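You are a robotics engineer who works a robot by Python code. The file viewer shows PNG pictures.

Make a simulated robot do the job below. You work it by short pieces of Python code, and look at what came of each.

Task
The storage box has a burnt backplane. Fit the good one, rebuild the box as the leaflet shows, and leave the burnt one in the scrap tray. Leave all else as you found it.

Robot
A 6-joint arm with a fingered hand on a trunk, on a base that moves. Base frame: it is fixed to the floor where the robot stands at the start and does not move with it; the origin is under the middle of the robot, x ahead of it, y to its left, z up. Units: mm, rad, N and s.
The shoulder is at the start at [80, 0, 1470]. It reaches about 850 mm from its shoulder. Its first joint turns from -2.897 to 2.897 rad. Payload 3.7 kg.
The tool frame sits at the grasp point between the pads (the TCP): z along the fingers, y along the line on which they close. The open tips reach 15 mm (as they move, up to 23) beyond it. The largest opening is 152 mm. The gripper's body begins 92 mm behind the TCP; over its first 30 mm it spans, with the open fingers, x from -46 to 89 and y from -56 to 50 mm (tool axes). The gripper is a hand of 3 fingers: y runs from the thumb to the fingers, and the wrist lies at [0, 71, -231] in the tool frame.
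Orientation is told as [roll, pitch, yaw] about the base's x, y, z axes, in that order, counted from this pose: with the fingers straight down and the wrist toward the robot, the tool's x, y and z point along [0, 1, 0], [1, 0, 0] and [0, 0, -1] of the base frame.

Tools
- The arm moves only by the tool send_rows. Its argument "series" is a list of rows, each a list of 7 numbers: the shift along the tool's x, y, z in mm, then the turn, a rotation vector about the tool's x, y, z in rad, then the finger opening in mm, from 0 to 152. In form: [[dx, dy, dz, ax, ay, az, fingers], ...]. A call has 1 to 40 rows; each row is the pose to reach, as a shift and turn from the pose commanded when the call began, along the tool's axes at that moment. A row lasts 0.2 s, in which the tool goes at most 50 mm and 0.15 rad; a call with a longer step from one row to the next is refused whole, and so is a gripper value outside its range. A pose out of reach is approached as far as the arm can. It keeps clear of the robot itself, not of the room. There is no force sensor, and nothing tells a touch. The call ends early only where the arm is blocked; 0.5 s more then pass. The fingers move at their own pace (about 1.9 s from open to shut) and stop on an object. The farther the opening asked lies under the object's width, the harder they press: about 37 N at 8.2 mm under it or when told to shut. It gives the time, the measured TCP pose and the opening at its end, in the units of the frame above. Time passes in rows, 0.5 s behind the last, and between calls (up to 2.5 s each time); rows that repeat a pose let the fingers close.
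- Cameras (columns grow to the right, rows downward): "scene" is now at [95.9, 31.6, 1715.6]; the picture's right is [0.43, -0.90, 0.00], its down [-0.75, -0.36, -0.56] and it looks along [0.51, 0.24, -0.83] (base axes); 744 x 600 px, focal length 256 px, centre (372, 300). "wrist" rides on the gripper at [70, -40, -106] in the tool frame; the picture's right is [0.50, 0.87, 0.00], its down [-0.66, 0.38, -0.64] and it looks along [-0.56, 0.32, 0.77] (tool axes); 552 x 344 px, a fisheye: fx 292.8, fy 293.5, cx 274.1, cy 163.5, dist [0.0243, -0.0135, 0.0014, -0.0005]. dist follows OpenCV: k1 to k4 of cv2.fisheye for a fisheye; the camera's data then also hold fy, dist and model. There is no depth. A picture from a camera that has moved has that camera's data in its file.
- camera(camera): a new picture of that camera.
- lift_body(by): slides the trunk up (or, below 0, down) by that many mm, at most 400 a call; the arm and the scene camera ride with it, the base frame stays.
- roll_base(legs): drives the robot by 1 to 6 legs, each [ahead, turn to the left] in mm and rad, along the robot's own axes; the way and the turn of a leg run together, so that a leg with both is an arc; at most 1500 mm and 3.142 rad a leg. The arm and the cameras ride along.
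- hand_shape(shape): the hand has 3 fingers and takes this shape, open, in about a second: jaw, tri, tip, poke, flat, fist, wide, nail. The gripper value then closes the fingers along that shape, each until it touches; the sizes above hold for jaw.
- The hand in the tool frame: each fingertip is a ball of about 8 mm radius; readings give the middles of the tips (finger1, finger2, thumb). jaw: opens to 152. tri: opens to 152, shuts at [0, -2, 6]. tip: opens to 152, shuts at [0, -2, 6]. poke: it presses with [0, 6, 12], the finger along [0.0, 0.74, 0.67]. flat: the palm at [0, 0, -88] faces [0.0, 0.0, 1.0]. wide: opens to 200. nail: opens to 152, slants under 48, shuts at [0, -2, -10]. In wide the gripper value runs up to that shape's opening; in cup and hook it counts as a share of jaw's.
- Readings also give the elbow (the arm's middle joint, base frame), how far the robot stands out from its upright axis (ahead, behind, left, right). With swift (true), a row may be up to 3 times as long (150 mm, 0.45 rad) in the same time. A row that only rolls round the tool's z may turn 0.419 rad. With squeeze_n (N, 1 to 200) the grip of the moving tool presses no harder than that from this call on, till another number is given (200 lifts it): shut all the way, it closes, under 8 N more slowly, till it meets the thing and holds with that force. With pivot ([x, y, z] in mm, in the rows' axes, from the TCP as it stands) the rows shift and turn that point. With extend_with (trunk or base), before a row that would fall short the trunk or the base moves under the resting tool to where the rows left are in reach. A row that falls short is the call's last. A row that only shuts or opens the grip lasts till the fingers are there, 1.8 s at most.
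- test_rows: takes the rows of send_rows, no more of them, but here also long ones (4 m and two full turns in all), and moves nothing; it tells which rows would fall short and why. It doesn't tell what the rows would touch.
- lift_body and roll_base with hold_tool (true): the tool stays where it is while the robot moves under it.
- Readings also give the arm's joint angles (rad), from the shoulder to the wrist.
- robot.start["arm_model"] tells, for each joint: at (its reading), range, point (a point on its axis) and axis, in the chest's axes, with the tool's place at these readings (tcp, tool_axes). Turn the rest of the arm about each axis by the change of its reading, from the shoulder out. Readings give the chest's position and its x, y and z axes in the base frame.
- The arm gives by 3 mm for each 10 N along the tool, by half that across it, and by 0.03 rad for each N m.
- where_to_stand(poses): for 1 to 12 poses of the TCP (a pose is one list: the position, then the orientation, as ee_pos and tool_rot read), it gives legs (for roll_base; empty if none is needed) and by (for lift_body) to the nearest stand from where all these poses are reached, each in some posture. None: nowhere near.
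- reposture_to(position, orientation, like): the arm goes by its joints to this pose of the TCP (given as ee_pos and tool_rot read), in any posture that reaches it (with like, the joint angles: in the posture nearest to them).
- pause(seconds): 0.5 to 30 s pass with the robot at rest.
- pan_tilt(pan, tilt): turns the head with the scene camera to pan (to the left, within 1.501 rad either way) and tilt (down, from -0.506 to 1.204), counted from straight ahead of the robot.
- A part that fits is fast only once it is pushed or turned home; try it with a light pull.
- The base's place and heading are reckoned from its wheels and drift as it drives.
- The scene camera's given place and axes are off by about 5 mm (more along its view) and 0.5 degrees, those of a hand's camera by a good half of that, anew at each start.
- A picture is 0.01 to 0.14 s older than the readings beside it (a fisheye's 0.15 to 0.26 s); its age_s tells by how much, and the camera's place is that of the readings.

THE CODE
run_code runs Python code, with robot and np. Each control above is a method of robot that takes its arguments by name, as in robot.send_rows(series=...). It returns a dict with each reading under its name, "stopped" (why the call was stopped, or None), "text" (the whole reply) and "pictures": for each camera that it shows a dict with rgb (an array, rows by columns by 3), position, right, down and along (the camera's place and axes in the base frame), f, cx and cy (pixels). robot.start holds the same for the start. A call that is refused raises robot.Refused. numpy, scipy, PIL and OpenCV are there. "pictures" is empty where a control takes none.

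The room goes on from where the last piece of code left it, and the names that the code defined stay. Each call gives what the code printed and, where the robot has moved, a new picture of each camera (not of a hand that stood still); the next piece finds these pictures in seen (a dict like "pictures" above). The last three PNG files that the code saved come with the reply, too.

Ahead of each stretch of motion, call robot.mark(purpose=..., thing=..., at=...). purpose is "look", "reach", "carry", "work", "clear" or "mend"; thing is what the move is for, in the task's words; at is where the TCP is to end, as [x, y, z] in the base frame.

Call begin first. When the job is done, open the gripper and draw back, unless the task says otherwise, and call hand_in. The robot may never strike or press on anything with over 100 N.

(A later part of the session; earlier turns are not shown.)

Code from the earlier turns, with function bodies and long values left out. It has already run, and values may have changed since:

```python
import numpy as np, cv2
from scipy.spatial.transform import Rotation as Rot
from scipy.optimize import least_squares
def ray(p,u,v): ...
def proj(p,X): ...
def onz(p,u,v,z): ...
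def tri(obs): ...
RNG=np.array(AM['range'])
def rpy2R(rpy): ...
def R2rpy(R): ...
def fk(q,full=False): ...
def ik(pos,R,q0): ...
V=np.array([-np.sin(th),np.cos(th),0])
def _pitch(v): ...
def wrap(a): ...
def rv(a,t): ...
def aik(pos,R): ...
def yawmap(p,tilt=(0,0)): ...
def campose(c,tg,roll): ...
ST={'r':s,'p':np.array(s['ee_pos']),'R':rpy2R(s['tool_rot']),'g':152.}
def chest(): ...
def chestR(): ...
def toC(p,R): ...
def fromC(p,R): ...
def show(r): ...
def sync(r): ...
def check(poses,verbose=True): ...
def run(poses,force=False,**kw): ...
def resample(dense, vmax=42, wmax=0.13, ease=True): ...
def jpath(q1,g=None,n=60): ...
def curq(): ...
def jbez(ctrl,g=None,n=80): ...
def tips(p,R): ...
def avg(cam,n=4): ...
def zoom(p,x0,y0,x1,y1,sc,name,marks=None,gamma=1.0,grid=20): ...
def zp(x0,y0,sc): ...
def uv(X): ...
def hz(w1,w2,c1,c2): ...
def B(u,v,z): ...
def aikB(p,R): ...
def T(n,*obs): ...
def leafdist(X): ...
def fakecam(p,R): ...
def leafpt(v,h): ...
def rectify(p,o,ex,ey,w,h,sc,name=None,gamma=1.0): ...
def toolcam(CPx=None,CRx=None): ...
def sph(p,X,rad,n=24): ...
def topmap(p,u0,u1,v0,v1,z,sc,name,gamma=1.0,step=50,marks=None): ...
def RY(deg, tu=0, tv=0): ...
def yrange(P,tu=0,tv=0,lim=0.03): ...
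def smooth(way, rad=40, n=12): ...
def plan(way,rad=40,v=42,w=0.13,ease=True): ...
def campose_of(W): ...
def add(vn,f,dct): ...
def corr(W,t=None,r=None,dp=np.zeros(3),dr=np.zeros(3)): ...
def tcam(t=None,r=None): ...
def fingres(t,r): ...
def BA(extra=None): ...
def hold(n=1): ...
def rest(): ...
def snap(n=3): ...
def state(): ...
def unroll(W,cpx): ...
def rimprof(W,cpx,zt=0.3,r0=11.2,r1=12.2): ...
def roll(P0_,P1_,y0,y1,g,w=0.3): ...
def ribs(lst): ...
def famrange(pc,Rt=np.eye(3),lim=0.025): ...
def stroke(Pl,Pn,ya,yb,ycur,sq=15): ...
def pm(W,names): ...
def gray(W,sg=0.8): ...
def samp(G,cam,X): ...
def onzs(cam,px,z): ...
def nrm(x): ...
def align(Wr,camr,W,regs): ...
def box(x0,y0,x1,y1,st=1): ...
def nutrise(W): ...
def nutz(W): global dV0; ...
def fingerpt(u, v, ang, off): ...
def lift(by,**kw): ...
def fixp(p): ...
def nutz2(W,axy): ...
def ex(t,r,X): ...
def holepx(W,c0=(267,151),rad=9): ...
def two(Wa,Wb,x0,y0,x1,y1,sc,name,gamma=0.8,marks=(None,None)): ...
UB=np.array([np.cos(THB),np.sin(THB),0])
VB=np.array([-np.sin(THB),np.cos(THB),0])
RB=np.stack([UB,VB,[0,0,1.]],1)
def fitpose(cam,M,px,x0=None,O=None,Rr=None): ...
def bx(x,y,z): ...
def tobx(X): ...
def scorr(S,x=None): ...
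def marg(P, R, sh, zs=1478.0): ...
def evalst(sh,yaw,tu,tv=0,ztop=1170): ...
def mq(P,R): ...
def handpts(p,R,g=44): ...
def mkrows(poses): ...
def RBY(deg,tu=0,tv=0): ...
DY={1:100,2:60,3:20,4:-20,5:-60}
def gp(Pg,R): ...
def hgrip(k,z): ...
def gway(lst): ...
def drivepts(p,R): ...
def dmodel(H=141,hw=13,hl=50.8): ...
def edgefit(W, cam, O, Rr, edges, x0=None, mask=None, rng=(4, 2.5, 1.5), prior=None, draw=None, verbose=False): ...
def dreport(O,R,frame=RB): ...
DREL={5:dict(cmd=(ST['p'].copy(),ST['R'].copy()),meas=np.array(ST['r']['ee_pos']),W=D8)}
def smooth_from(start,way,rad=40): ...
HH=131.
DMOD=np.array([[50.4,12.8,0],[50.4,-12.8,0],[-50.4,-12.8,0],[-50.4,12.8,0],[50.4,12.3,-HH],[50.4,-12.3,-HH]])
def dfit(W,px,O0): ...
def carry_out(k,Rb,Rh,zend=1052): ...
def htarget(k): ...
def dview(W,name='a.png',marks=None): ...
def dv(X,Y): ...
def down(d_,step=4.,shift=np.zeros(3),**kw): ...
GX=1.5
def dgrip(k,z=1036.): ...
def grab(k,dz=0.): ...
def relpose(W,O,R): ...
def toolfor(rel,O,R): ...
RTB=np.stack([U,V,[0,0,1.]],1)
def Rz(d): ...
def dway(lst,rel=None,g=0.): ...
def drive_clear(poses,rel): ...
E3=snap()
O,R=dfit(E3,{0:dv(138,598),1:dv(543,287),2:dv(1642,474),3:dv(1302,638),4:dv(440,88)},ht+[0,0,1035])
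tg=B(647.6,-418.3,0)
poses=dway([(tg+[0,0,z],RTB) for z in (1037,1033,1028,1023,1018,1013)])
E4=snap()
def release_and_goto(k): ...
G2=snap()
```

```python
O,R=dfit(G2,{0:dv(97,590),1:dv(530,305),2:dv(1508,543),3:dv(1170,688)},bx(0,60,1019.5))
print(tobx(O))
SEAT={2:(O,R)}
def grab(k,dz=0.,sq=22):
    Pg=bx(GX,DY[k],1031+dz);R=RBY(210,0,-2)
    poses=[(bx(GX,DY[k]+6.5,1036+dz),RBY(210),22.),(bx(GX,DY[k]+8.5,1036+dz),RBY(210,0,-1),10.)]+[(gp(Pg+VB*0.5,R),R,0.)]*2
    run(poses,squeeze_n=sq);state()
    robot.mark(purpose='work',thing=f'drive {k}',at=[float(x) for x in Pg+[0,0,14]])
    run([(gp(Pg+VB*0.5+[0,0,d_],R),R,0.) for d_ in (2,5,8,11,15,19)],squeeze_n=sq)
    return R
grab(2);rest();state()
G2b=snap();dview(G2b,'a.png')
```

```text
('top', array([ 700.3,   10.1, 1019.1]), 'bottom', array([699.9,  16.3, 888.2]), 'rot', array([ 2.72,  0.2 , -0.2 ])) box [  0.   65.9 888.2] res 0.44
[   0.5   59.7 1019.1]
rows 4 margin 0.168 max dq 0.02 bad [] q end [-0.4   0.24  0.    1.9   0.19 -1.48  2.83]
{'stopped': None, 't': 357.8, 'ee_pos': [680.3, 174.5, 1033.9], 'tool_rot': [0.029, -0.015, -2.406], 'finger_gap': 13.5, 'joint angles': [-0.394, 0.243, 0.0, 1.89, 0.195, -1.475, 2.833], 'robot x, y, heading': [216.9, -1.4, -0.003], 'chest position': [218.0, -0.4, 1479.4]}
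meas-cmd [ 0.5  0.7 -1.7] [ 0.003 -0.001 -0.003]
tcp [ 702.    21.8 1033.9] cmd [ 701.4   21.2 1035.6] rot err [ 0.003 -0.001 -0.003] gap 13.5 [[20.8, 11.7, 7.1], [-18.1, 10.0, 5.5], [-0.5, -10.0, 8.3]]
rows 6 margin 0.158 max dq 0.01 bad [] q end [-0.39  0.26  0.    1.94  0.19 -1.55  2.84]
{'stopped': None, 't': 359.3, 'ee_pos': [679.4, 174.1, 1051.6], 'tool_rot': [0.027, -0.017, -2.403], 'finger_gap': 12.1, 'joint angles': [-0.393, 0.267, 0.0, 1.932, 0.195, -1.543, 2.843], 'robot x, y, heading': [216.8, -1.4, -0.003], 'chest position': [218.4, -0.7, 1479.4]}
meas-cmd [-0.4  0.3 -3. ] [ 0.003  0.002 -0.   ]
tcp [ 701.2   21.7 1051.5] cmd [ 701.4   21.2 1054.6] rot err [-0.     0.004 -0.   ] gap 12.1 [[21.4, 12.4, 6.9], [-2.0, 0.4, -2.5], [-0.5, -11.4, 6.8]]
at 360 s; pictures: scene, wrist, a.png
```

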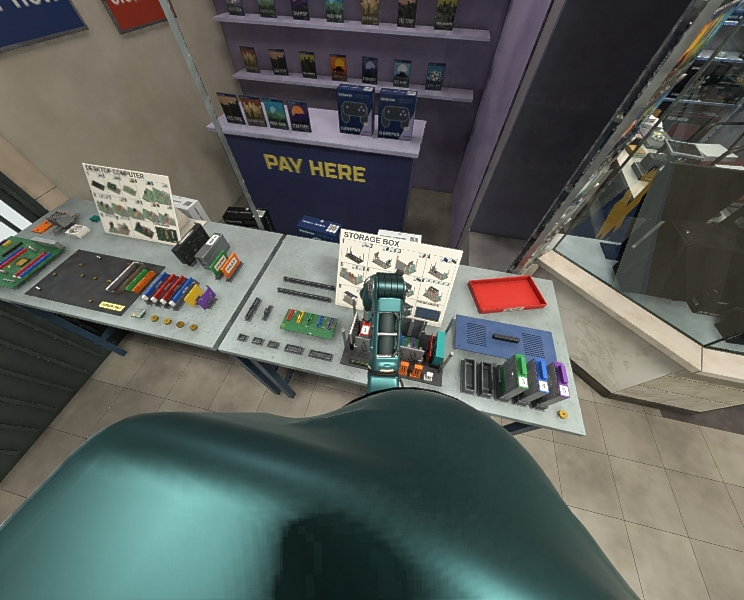

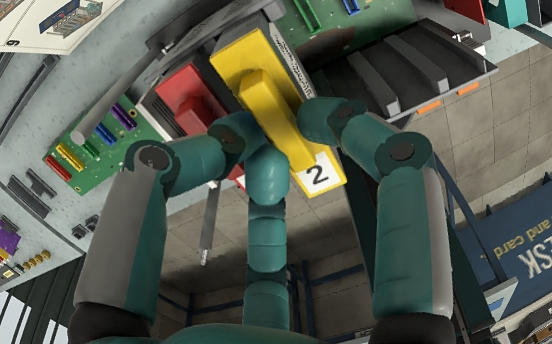

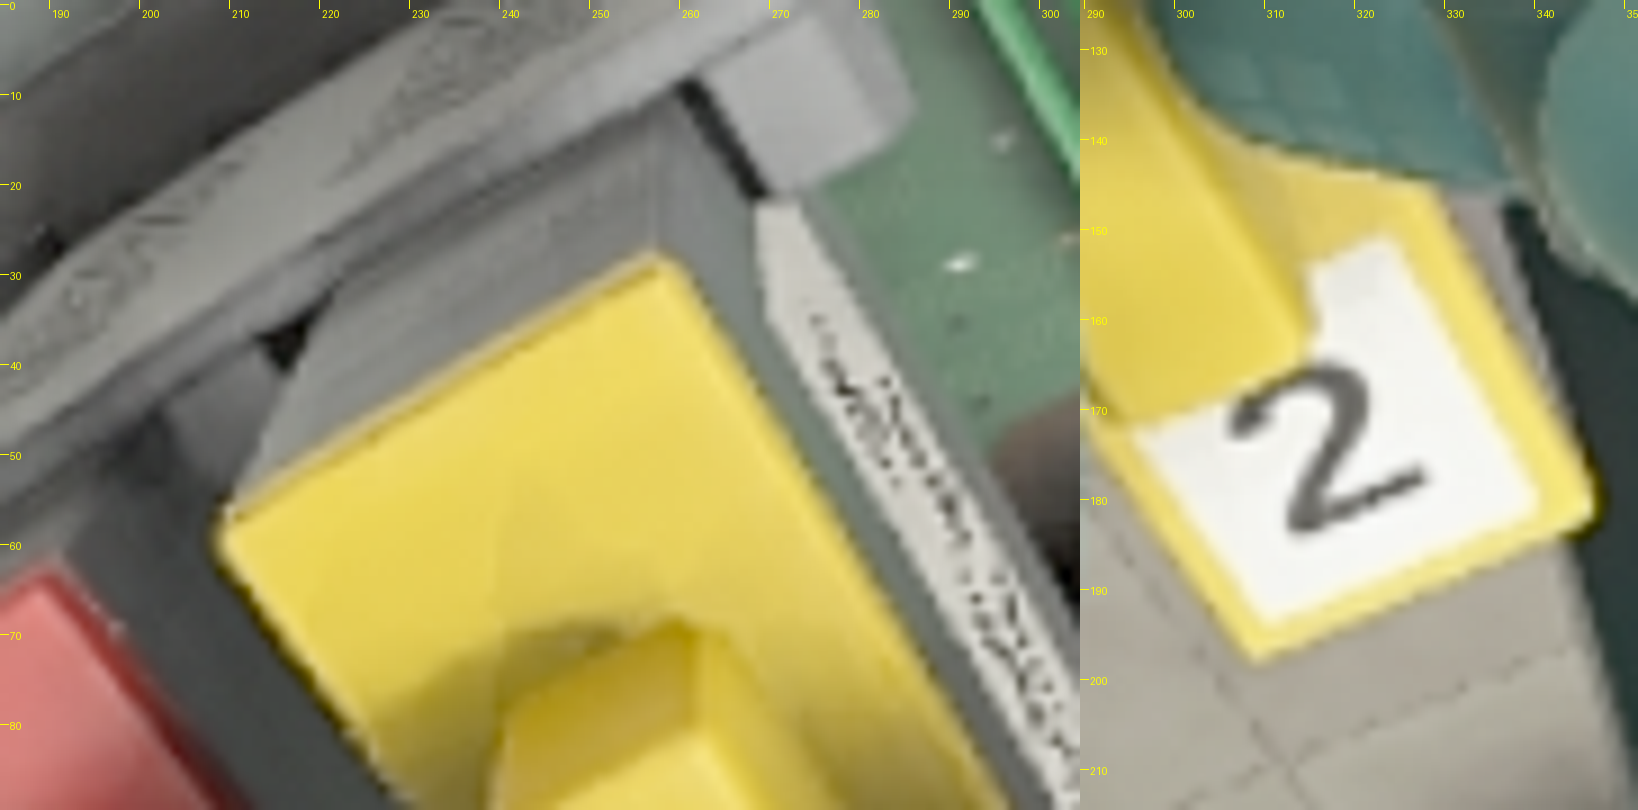

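```python
O,R=dfit(G2b,{0:dv(212,532),1:dv(660,248),2:dv(1600,515),3:dv(1255,664)},bx(0,60,1036))
print(tobx(O)); print(tobx(ST['p']))
```

```text
('top', array([ 699.1,    9.1, 1034.9]), 'bottom', array([698.5,  12.3, 904. ]), 'rot', array([ 1.37,  0.26, -0.33])) box [ -1.4  61.9 904. ] res 0.43
[  -0.8   58.8 1034.9]
[   1.5   70.9 1054.6]
at 360 s; pictures: none, as the robot has not moved
```

```python
p0,R0=ST['p'].copy(),ST['R'].copy();sh=UB*0.6+VB*0.8
robot.mark(purpose='carry',thing='drive 2',at=[float(x) for x in p0+sh+[0,0,115]])
poses=plan([(p0+sh+[0,0,15],R0,0.),(p0+sh+[0,0,115],R0,0.)],rad=5,v=18)
run(poses,squeeze_n=24);rest();state()
E1=snap();dview(E1,'a.png')
```

```text
rows 9 margin 0.066 max dq 0.06 bad [] q end [-0.39  0.49  0.    2.11  0.21 -1.94  2.93]
{'stopped': None, 't': 362.0, 'ee_pos': [681.0, 175.2, 1166.4], 'tool_rot': [0.025, -0.015, -2.404], 'finger_gap': 12.1, 'joint angles': [-0.394, 0.487, 0.0, 2.108, 0.209, -1.929, 2.927], 'robot x, y, heading': [216.9, -1.4, -0.003], 'chest position': [217.6, -0.5, 1478.4]}
meas-cmd [ 0.7  0.5 -3.2] [-0.006 -0.037 -2.404]
tcp [ 702.9   22.3 1166.3] cmd [ 702.    22.  1169.6] rot err [-0.006 -0.041 -2.405] gap 12.1 [[22.0, 11.9, 7.9], [-2.0, 0.4, -2.5], [-0.5, -11.4, 6.8]]
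at 362 s; pictures: scene, wrist, a.png
```

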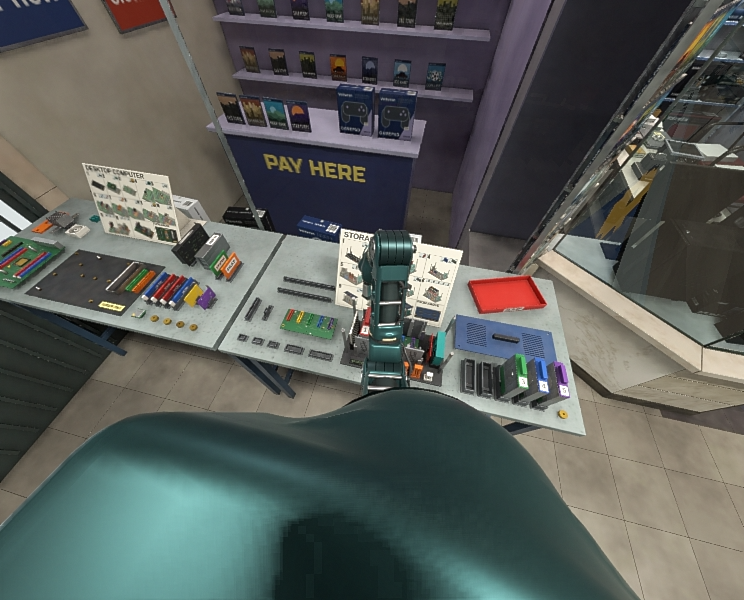

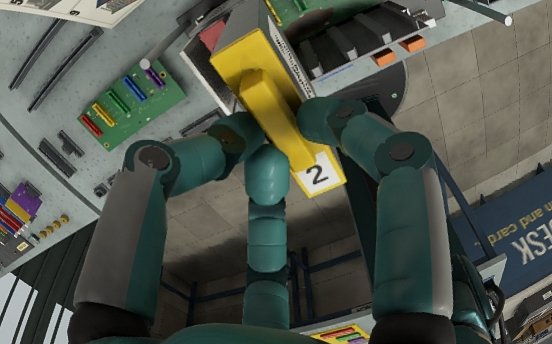

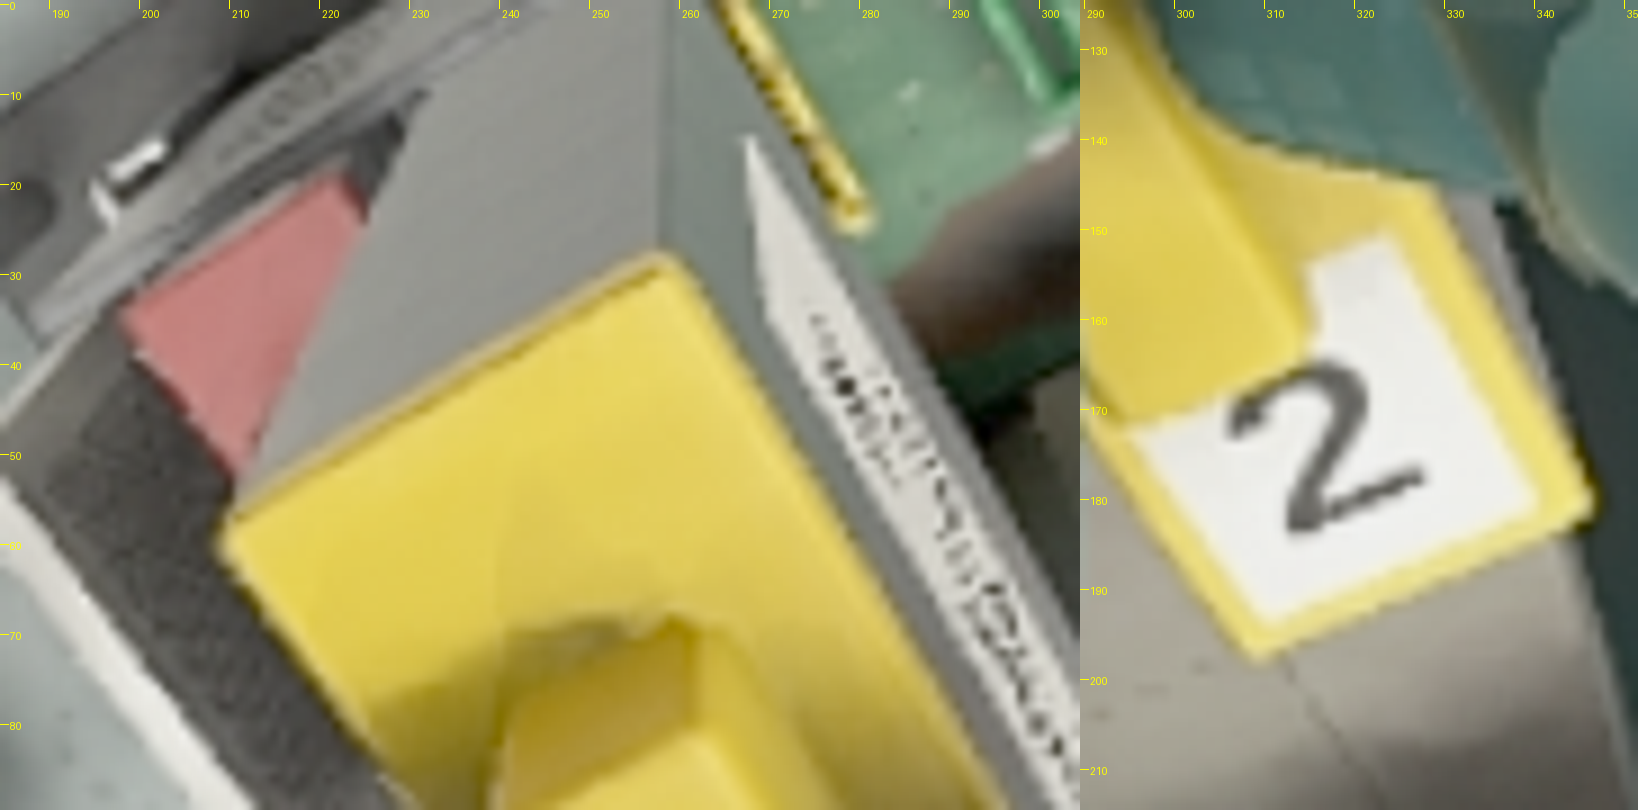

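```python
R0=np.array([[0,1,0],[1,0,0],[0,0,-1.]]).T
state()
def dfit(W,px,O0,edges=(),Rf=None):
    C=corr(W);M=DMOD[list(px)];q=np.array(list(px.values()));Rf=RB if Rf is None else Rf
    def res(x):
        Rm=Rot.from_rotvec(x[3:6]/100).as_matrix();tr=lambda M:O0+(x[:3]+M@Rm.T)@Rf.T
        out=list((proj(C,tr(M))-q).ravel())
        for (i,j),pq in edges:
            a,b=tr(DMOD[[i,j]]);n=np.cross(a-C['position'],b-C['position']);n/=np.linalg.norm(n);out.append(ray(C,*pq)@n*293*1.5)
        return np.array(out)
    so=least_squares(res,np.zeros(6));x=so.x
    O,R=O0+Rf@x[:3],Rf@Rot.from_rotvec(x[3:]/100).as_matrix();print(dreport(O,R),'box top',tobx(O),'box',tobx(O+R@[0,0,-HH]),'res',np.abs(so.fun).max().round(2));return O,R
O,R=dfit(E1,{0:dv(214,530),1:dv(662,247),2:dv(1598,515),3:dv(1255,664)},bx(0,60,1150),edges=[((0,4),dv(428,92)),((0,4),dv(330,300)),((1,5),dv(666,10))])
dview(E1,'a.png',marks=proj(corr(E1),O+DMOD@R.T))
```

```text
tcp [ 702.9   22.3 1166.3] cmd [ 702.    22.  1169.6] rot err [ 0.003  0.001 -0.002] gap 12.1 [[22.0, 11.9, 7.9], [-2.0, 0.4, -2.5], [-0.5, -11.4, 6.8]]
('top', array([ 701.1,   10.8, 1152. ]), 'bottom', array([ 702.3,   13.5, 1021. ]), 'rot', array([ 1.15, -0.49, -0.65])) box top [   1.3   60.5 1152. ] box [   2.4   63.1 1021. ] res 0.81
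at 362 s; pictures: a.png
```

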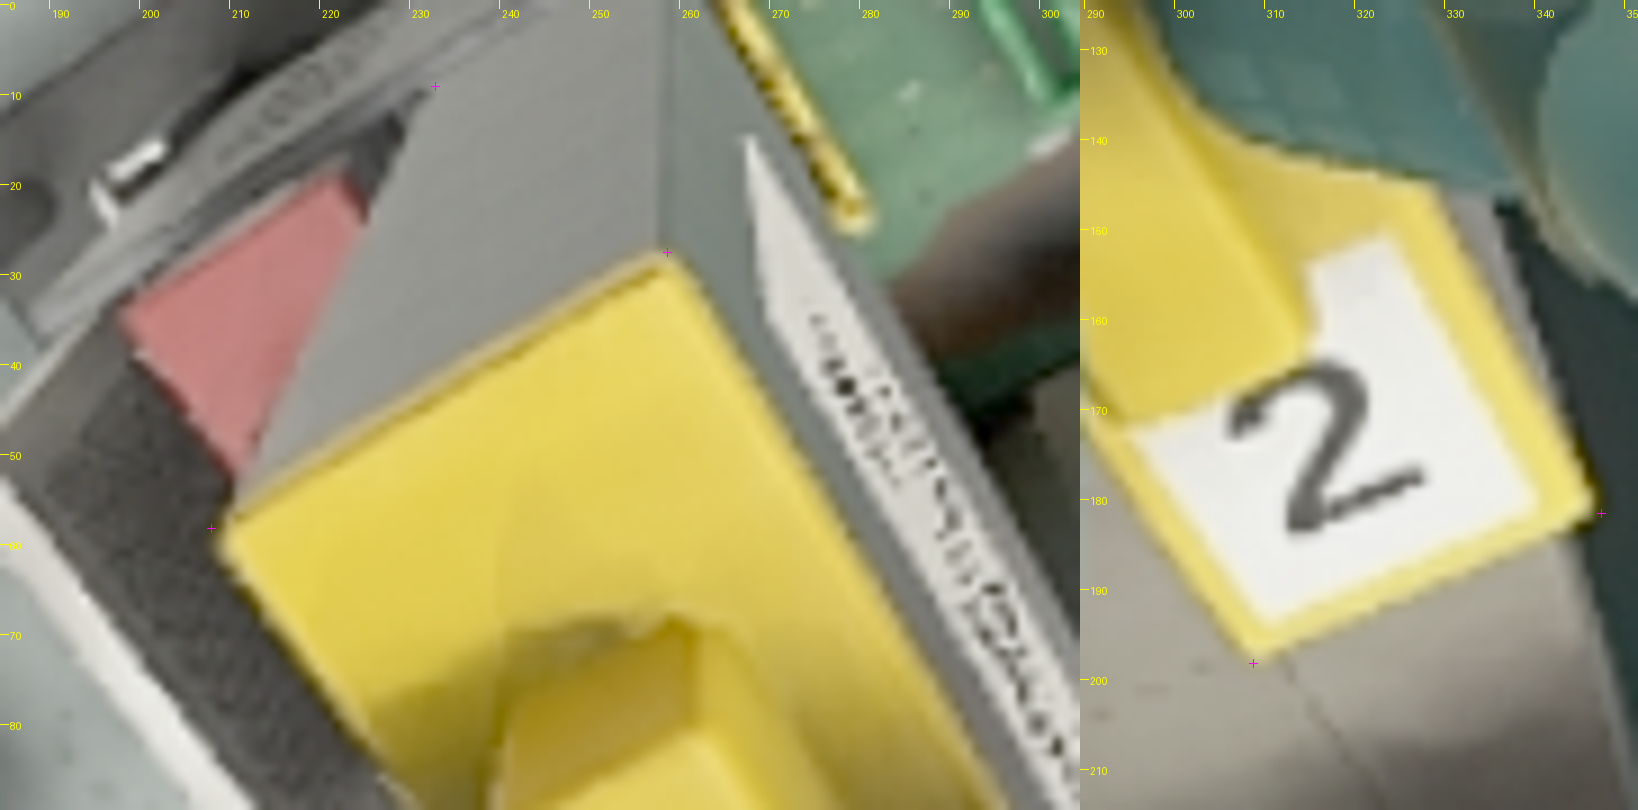

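```python
REL=relpose(E1,O,R)
k=2;ht=htarget(2)+B(-0.2,0.4,0)
lst=[(bx(24,34,1172),RB@Rz(-1)),(bx(80,-110,1210),RB@Rz(-10)),(bx(80,-195,1210),RB@Rz(-12)),(B(715,-305,1150),RB@Rz(-6)),(ht+[0,0,1075],RTB),(ht+[0,0,1037],RTB)]
poses=plan(dway(lst),rad=[20,30,30,60,20],v=32);ok=check(poses);dc=drive_clear(poses,REL);print(dc,uv(poses[-1][0]))
if ok and dc>12:
    robot.mark(purpose='carry',thing='drive 2',at=[float(x) for x in poses[-1][0]-[0,0,36]])
    run(poses,squeeze_n=24);rest();state()
    E3=snap();dview(E3,'a.png')
```

```text
rows 19 margin 0.025 max dq 0.09 bad [] q end [ 0.58  0.47  0.    1.61  0.65 -1.8   2.04]
19.0 [ 648.7 -351.9 1054.4]
rows 19 margin 0.025 max dq 0.09 bad [] q end [ 0.58  0.47  0.    1.61  0.65 -1.8   2.04]
{'stopped': None, 't': 366.7, 'ee_pos': [708.0, -200.5, 1051.7], 'tool_rot': [0.041, -0.033, -2.386], 'finger_gap': 12.1, 'joint angles': [0.578, 0.463, 0.0, 1.609, 0.654, -1.798, 2.033], 'robot x, y, heading': [216.9, -1.4, -0.003], 'chest position': [217.0, -1.0, 1478.1]}
meas-cmd [-1.8  1.3 -2.7] [0.003 0.    0.001]
tcp [ 647.4 -350.  1051.9] cmd [ 648.7 -351.9 1054.4] rot err [0.003 0.    0.001] gap 12.1 [[21.0, 11.7, 7.2], [-2.0, 0.4, -2.5], [-0.2, -10.3, 7.4]]
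at 367 s; pictures: scene, wrist, a.png
```

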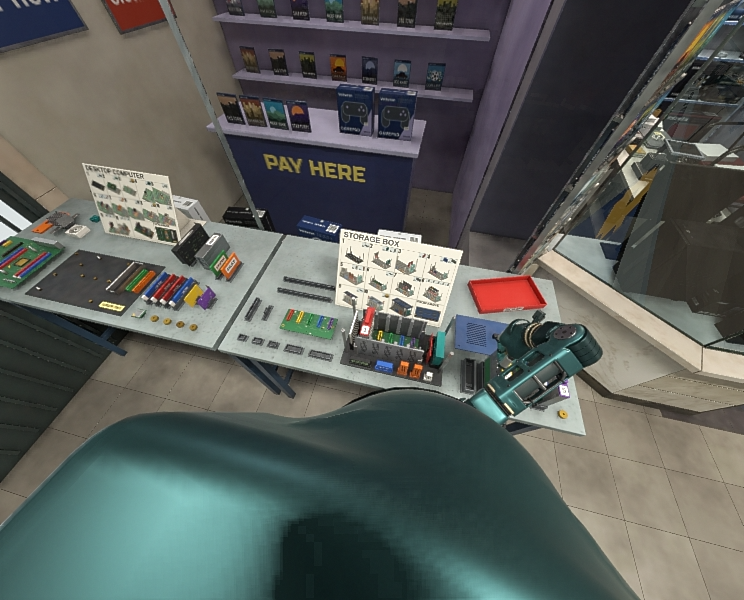

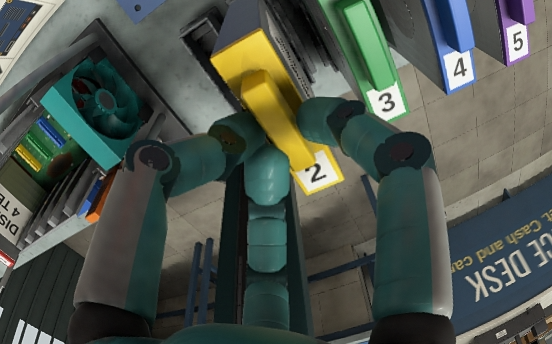

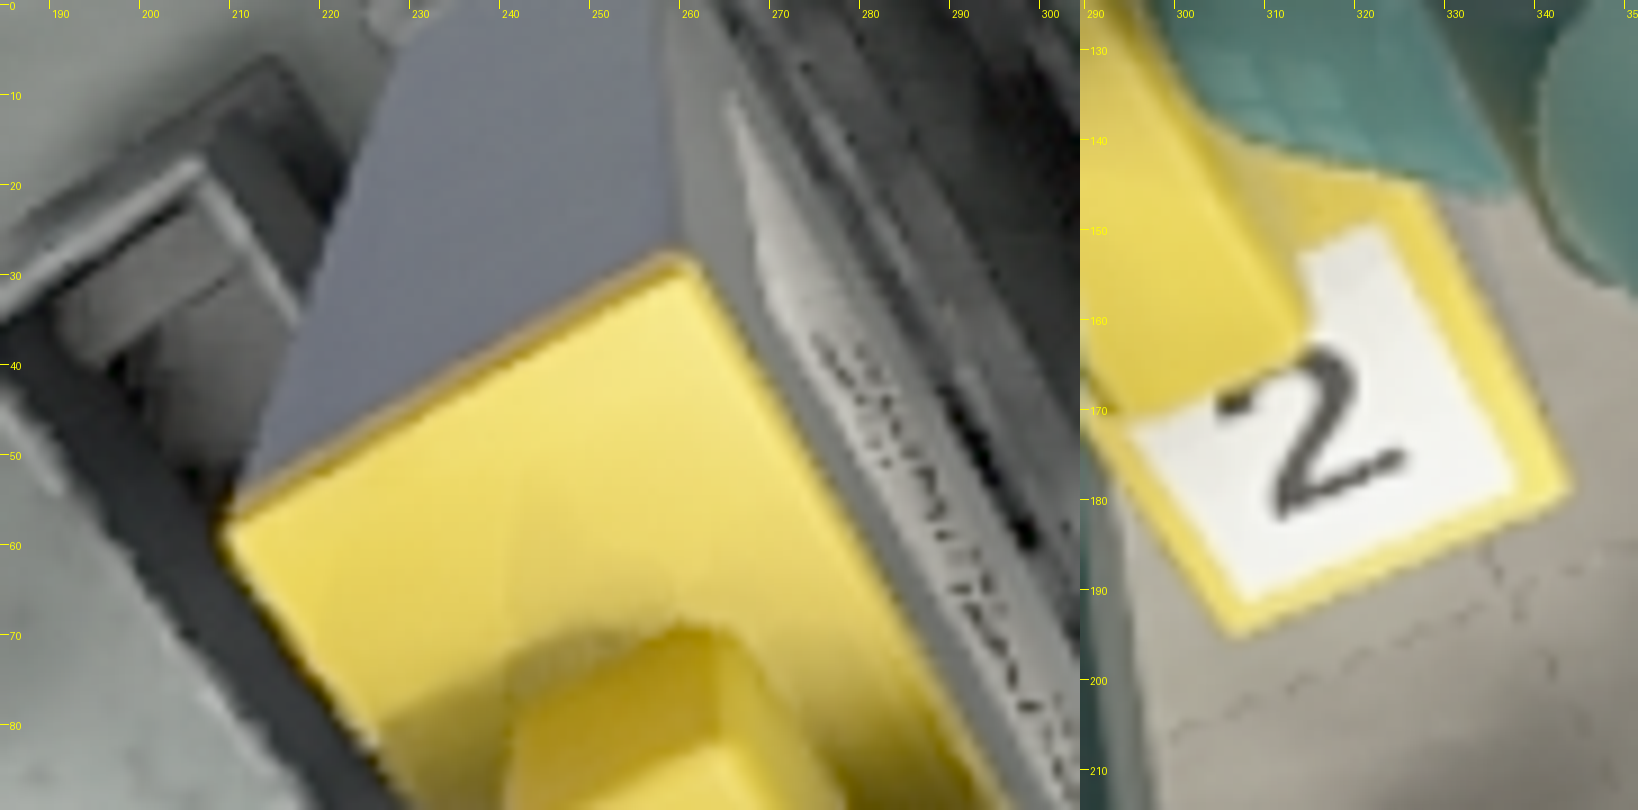

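```python
O,R=dfit(E3,{0:dv(218,528),1:dv(683,247),2:dv(1577,493),3:dv(1236,641),4:dv(405,36)},ht+[0,0,1035],edges=[((0,4),dv(310,270)),((1,5),dv(664,10))])
C=corr(E3)
print('holder1 inner rear right',uv(onz(C,*dv(192,190),891)),'outer',uv(onz(C,*dv(196,156),891)))
print('holder2 outer rear left',uv(onz(C,*dv(365,12),891)))
dview(E3,'a.png',marks=proj(corr(E3),O+DMOD@R.T))
```

```text
('top', array([ 647.1, -363.3, 1036.3]), 'bottom', array([ 652.5, -363.5,  905.4]), 'rot', array([-0.05, -2.39, -0.67])) box top [ -51.1 -313.9 1036.3] box [ -45.6 -314.1  905.4] res 1.04
holder1 inner rear right [ 700.3 -322.6  891. ] outer [ 703.  -324.9  891. ]
holder2 outer rear left [ 706.1 -347.   891. ]
at 367 s; pictures: a.png
```

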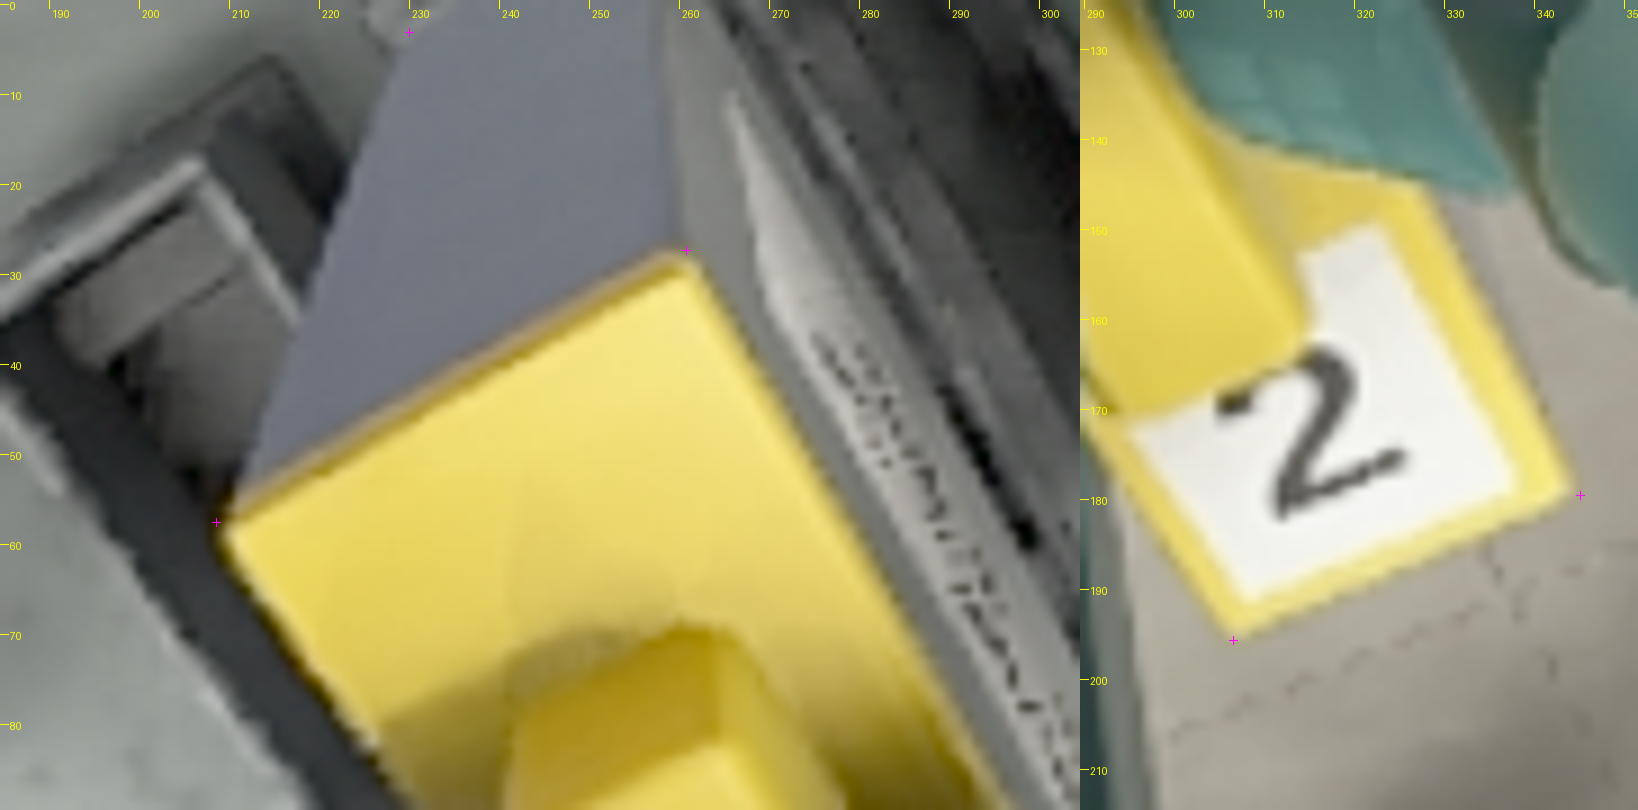

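```python
REL=relpose(E3,O,R)
tg=B(648.4,-363.6,0)
run(dway([(tg+[0,0,z],RTB) for z in (1035,1031,1027)]),squeeze_n=24);rest();state()
E4=snap();dview(E4,'a.png',marks=proj(corr(E4),tg+[0,0,1027]+DMOD@RTB.T))
```

```text
rows 3 margin 0.184 max dq 0.04 bad [] q end [ 0.56  0.49  0.    1.55  0.62 -1.8   2.02]
{'stopped': None, 't': 368.2, 'ee_pos': [710.2, -201.9, 1041.5], 'tool_rot': [0.014, -0.073, -2.37], 'finger_gap': 12.1, 'joint angles': [0.559, 0.483, 0.0, 1.546, 0.62, -1.798, 2.021], 'robot x, y, heading': [216.9, -1.4, -0.003], 'chest position': [216.9, -1.0, 1478.1]}
meas-cmd [-1.5 -0.3 -3.6] [ 0.003  0.007 -0.001]
tcp [ 650.1 -351.5 1042.5] cmd [ 650.6 -352.1 1045.1] rot err [ 0.001  0.006 -0.   ] gap 12.1 [[21.0, 11.7, 7.2], [-2.0, 0.4, -2.5], [-0.2, -10.3, 7.4]]
at 369 s; pictures: scene, wrist, a.png
```

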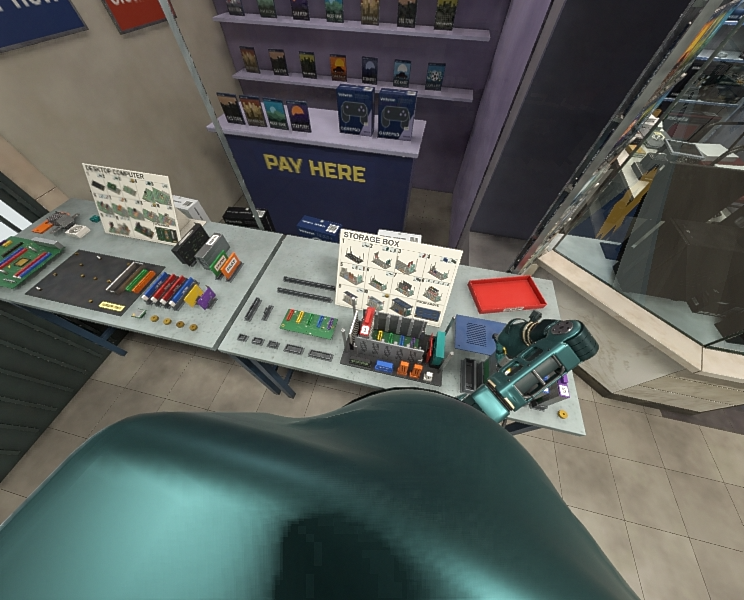

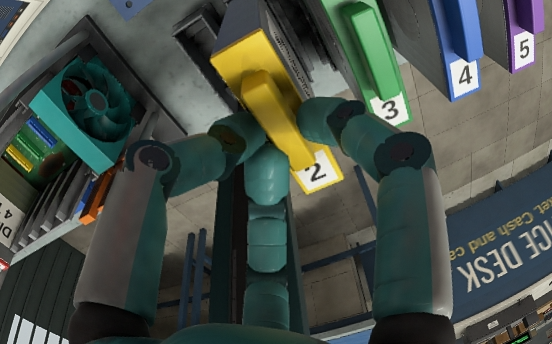

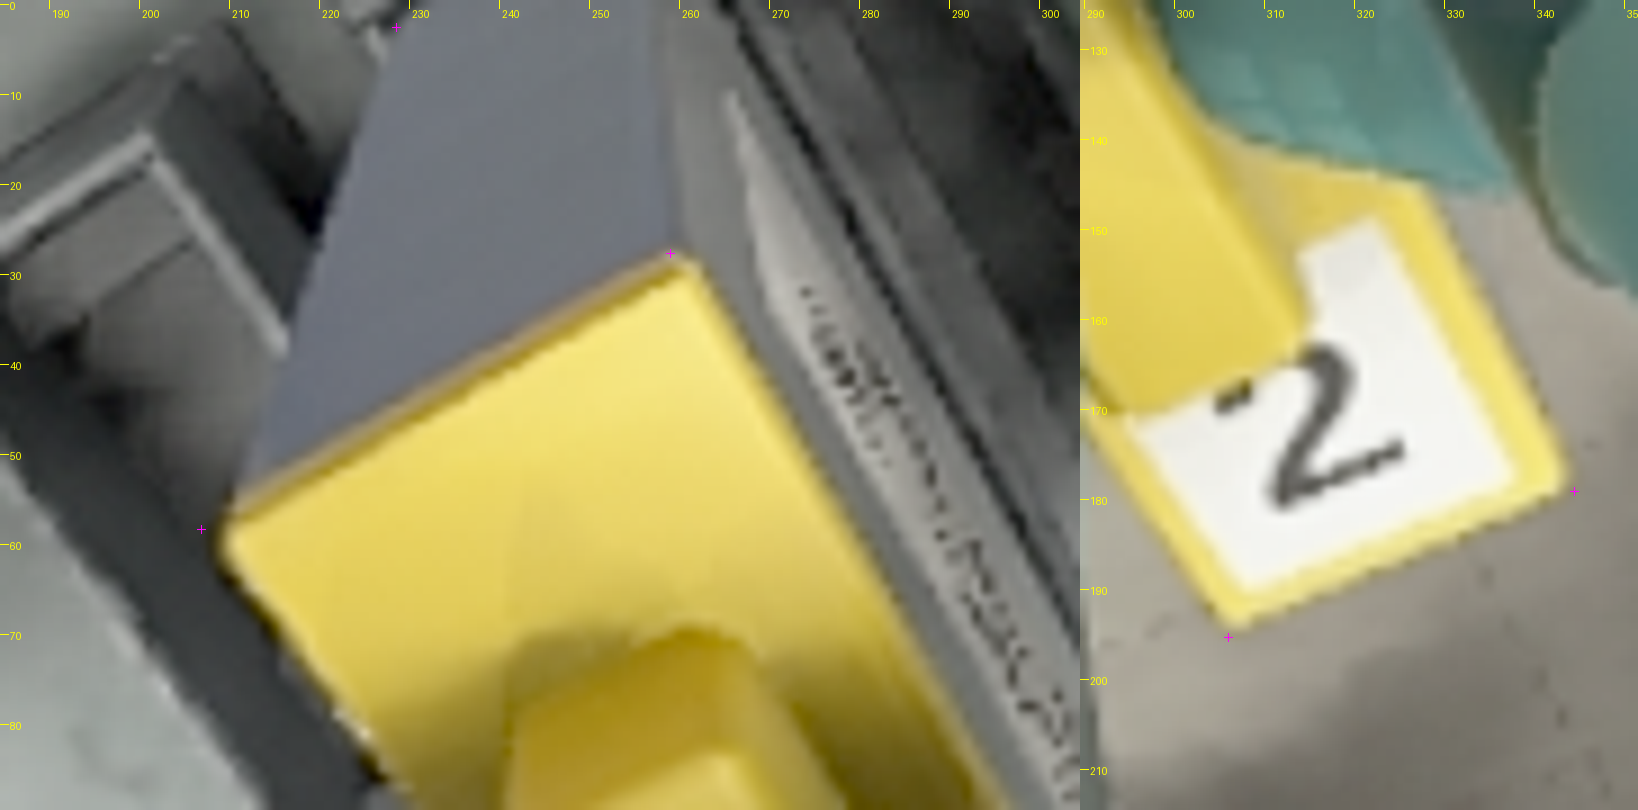

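```python
r=down(14,step=3.5,squeeze_n=24)
if r['ee_pos'][2]-ST['p'][2]<-1.5:
    down(15,step=4,squeeze_n=24)
rest();state()
```

```text
rows 4 margin 0.215 max dq 0.01 bad [] q end [ 0.56  0.47  0.    1.52  0.62 -1.76  1.99]
{'stopped': None, 't': 369.8, 'ee_pos': [712.2, -200.7, 1028.1], 'tool_rot': [0.014, -0.073, -2.37], 'finger_gap': 12.1, 'joint angles': [0.557, 0.473, 0.0, 1.51, 0.613, -1.758, 1.993], 'robot x, y, heading': [216.9, -1.4, -0.003], 'chest position': [217.2, -0.9, 1478.0]}
meas-cmd [ 0.5  0.9 -3. ] [ 0.003  0.007 -0.001]
rows 4 margin 0.253 max dq 0.01 bad [] q end [ 0.56  0.46  0.    1.48  0.61 -1.72  1.96]
{'stopped': None, 't': 370.9, 'ee_pos': [711.5, -199.1, 1020.1], 'tool_rot': [0.028, -0.069, -2.372], 'finger_gap': 12.0, 'joint angles': [0.557, 0.463, 0.0, 1.489, 0.611, -1.723, 1.965], 'robot x, y, heading': [216.9, -1.4, -0.003], 'chest position': [216.3, -1.3, 1478.3]}
meas-cmd [-0.2  2.5  4. ] [-0.004 -0.006 -0.002]
tcp [ 650.9 -349.6 1020.1] cmd [ 650.6 -352.1 1016.1] rot err [-0.005 -0.008 -0.003] gap 12.0 [[21.0, 11.7, 7.2], [-2.0, 0.4, -2.5], [-0.2, -10.3, 7.4]]
at 371 s; pictures: scene, wrist
```

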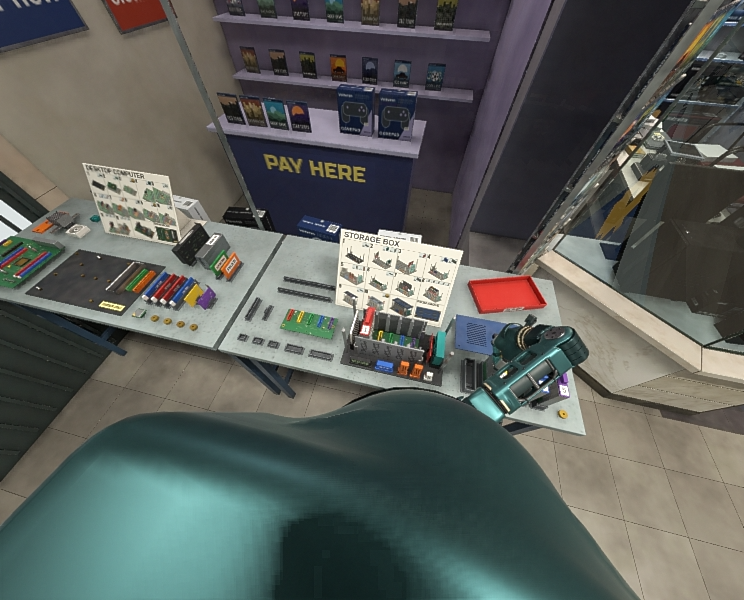

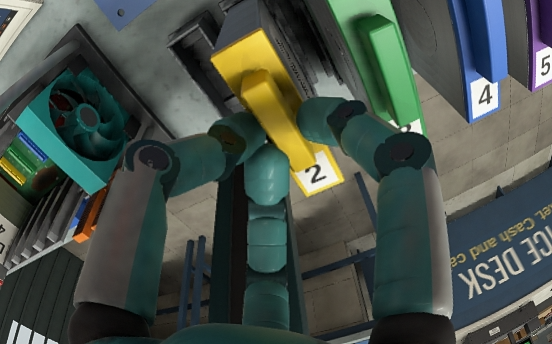

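```python
DREL[2]=(np.array(ST['r']['ee_pos']),ST['R'].copy())
print(RNG)
for yaw in (210,213,216):
  for tv in (0,-2):
    print(yaw,tv,[mq(bx(1.5,111,z),RBY(yaw,0,tv)) for z in (1036,1076,1120,1150,1170)])
```

```text
[[-2.862  2.862]
 [-1.152  2.164]
 [ 0.     0.   ]
 [ 0.035  2.566]
 [-2.862  2.862]
 [-2.007  0.96 ]
 [-3.002  3.002]]
210 0 [(np.float64(0.08), 5), (np.float64(0.06), 5), (np.float64(0.03), 5), (np.float64(0.02), 5), (np.float64(0.0), 5)]
210 -2 [(np.float64(0.08), 5), (np.float64(0.06), 5), (np.float64(0.04), 5), (np.float64(0.03), 5), (np.float64(0.02), 5)]
213 0 [(np.float64(0.14), 5), (np.float64(0.11), 5), (np.float64(0.08), 5), (np.float64(0.05), 5), (np.float64(0.04), 5)]
213 -2 [(np.float64(0.13), 5), (np.float64(0.11), 5), (np.float64(0.08), 5), (np.float64(0.07), 5), (np.float64(0.06), 5)]
216 0 [(np.float64(0.19), 5), (np.float64(0.15), 5), (np.float64(0.12), 5), (np.float64(0.09), 5), (np.float64(0.07), 5)]
216 -2 [(np.float64(0.18), 5), (np.float64(0.16), 5), (np.float64(0.13), 5), (np.float64(0.1), 5), (np.float64(0.08), 4)]
at 371 s; pictures: none, as the robot has not moved
```

```python
release_and_goto(1);rest();state()
G1=snap();dview(G1,'a.png')
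```

```text
rows 3 margin 0.267 max dq 0.01 bad [] q end [ 0.56  0.48  0.    1.49  0.61 -1.74  1.97]
{'stopped': None, 't': 372.5, 'ee_pos': [711.7, -202.8, 1019.6], 'tool_rot': [0.02, -0.072, -2.372], 'finger_gap': 38.1, 'joint angles': [0.562, 0.469, 0.0, 1.484, 0.613, -1.733, 1.969], 'robot x, y, heading': [216.8, -1.4, -0.003], 'chest position': [217.2, 0.2, 1478.2]}
meas-cmd [-0.7  1.8 -3.5] [-0.001  0.002 -0.002]
rows 18 margin 0.074 max dq 0.12 bad [] q end [-0.46  0.26  0.    1.88  0.18 -1.46  2.9 ]
{'stopped': None, 't': 376.4, 'ee_pos': [673.1, 208.5, 1034.0], 'tool_rot': [-0.003, -0.004, -2.404], 'finger_gap': 36.9, 'joint angles': [-0.466, 0.258, 0.0, 1.866, 0.178, -1.45, 2.906], 'robot x, y, heading': [216.9, -1.4, -0.003], 'chest position': [217.4, -0.0, 1478.2]}
meas-cmd [ 0.4  1.9 -3. ] [-0.     0.005 -0.002]
tcp [ 702.4   56.5 1034.2] cmd [ 701.5   54.9 1037. ] rot err [ 0.001  0.003 -0.002] gap 36.9 [[23.0, 12.5, 6.4], [-23.3, 12.4, 6.3], [0.3, -25.7, 5.7]]
at 377 s; pictures: scene, wrist, a.png
```

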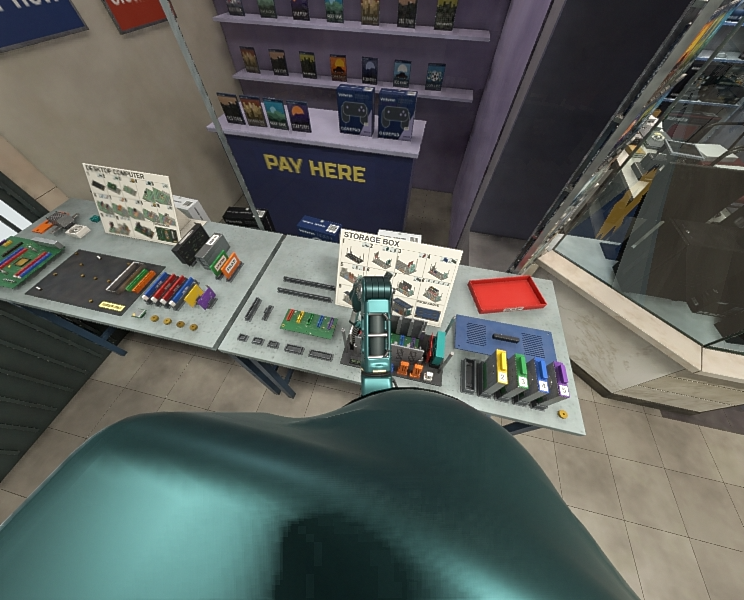

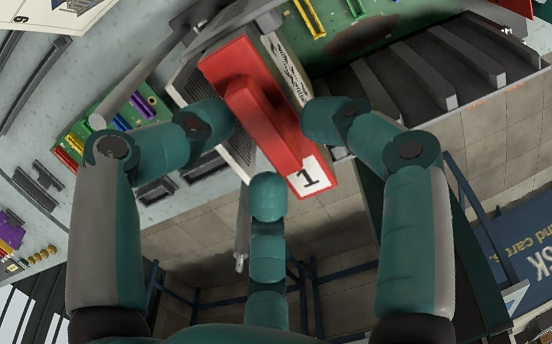

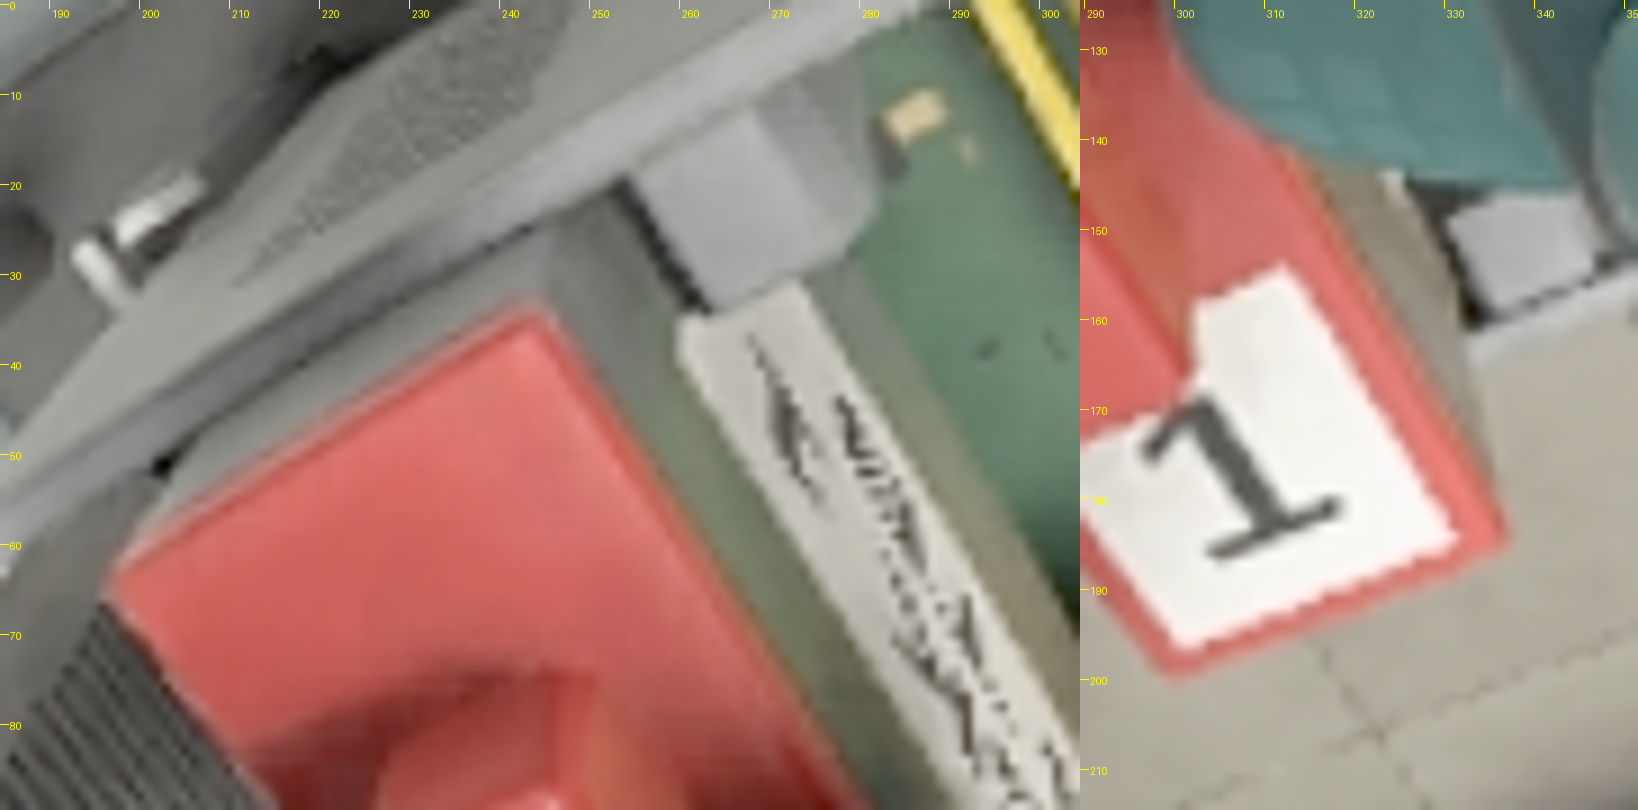

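```python
O,R=dfit(G1,{0:dv(102,586),1:dv(533,298),2:dv(1514,545),3:dv(1173,688)},bx(0,100,1019.5));SEAT[1]=(O,R)
grab(1)
r=ST['r'];assert 8<r['finger_gap']<20 and r['ee_pos'][2]-ST['p'][2]>-6
pa,Ra=ST['p'].copy(),ST['R'].copy();sh=UB*0.4+VB*0.5
robot.mark(purpose='carry',thing='drive 1',at=[float(x) for x in pa+sh+[0,0,113]])
poses=plan([(pa+sh+[0,0,15],Ra,0.),(pa+sh+[0,0,113],Ra,0.)],rad=5,v=18)
run(poses,squeeze_n=24);rest();state()
E1=snap();dview(E1,'a.png')
```

```text
('top', array([ 700.8,   50.5, 1017.7]), 'bottom', array([700.1,  56.5, 886.8]), 'rot', array([2.6 , 0.34, 0.02])) box top [   0.8  100.2 1017.7] box [  0.  106.1 886.8] res 0.63
rows 4 margin 0.083 max dq 0.02 bad [] q end [-0.5   0.27  0.    1.86  0.13 -1.46  2.92]
{'stopped': None, 't': 378.2, 'ee_pos': [671.2, 213.0, 1032.2], 'tool_rot': [0.035, -0.025, -2.402], 'finger_gap': 25.9, 'joint angles': [-0.506, 0.265, 0.0, 1.852, 0.122, -1.452, 2.92], 'robot x, y, heading': [216.9, -1.4, -0.003], 'chest position': [217.7, -0.1, 1478.1]}
meas-cmd [-0.1  0.1 -3.4] [-0.009  0.003  0.001]
tcp [ 701.5   61.4 1032.2] cmd [ 701.6   61.2 1035.6] rot err [-0.009  0.003  0.001] gap 25.9 [[18.7, 11.7, 5.5], [-6.4, 3.9, 0.0], [-0.5, -7.0, -1.4]]
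rows 6 margin 0.074 max dq 0.02 bad [] q end [-0.5   0.29  0.    1.91  0.13 -1.53  2.93]
{'stopped': None, 't': 379.9, 'ee_pos': [670.9, 213.2, 1051.7], 'tool_rot': [0.031, -0.02, -2.403], 'finger_gap': 25.9, 'joint angles': [-0.504, 0.29, 0.0, 1.899, 0.124, -1.52, 2.929], 'robot x, y, heading': [216.9, -1.4, -0.003], 'chest position': [218.3, 0.8, 1477.8]}
meas-cmd [-0.4  0.3 -2.9] [-0.002  0.002 -0.   ]
Traceback (most recent call last):
  File "code127", line 3, in <module>
    r=ST['r'];assert 8<r['finger_gap']<20 and r['ee_pos'][2]-ST['p'][2]>-6
                     ^^^^^^^^^^^^^^^^^^^^^^^^^^^^^^^^^^^^^^^^^^^^^^^^^^^^^
AssertionError
at 380 s; pictures: scene, wrist
```

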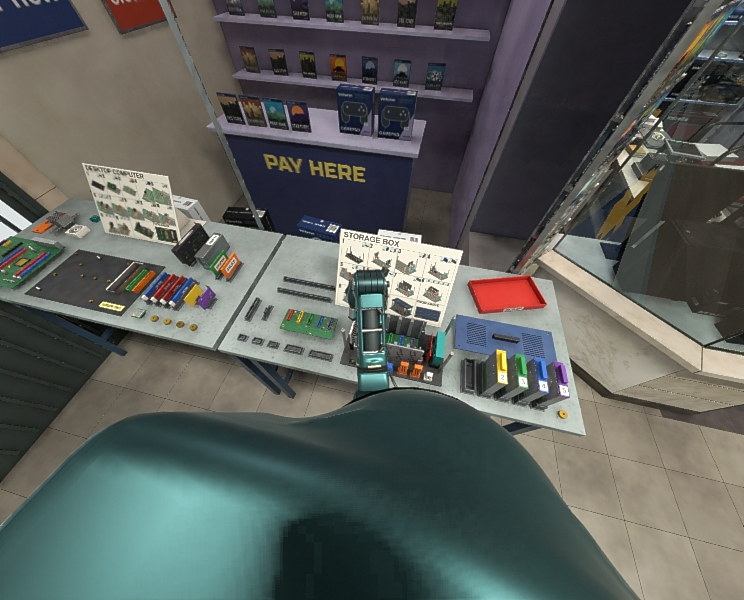

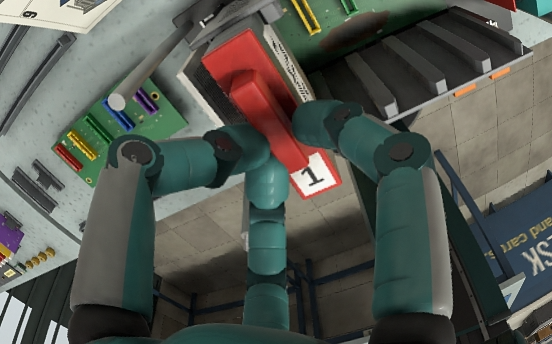

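```python
rest();state()
G1b=snap();dview(G1b,'a.png');zoom(G1b,190,60,370,230,6,'b.png',gamma=.7)
```

```text
tcp [ 701.1   61.7 1051.7] cmd [ 701.6   61.2 1054.6] rot err [-0.004  0.    -0.   ] gap 25.9 [[18.7, 11.7, 5.5], [-6.4, 3.9, 0.0], [-0.5, -7.0, -1.4]]
at 380 s; pictures: scene, wrist, a.png, b.png
```

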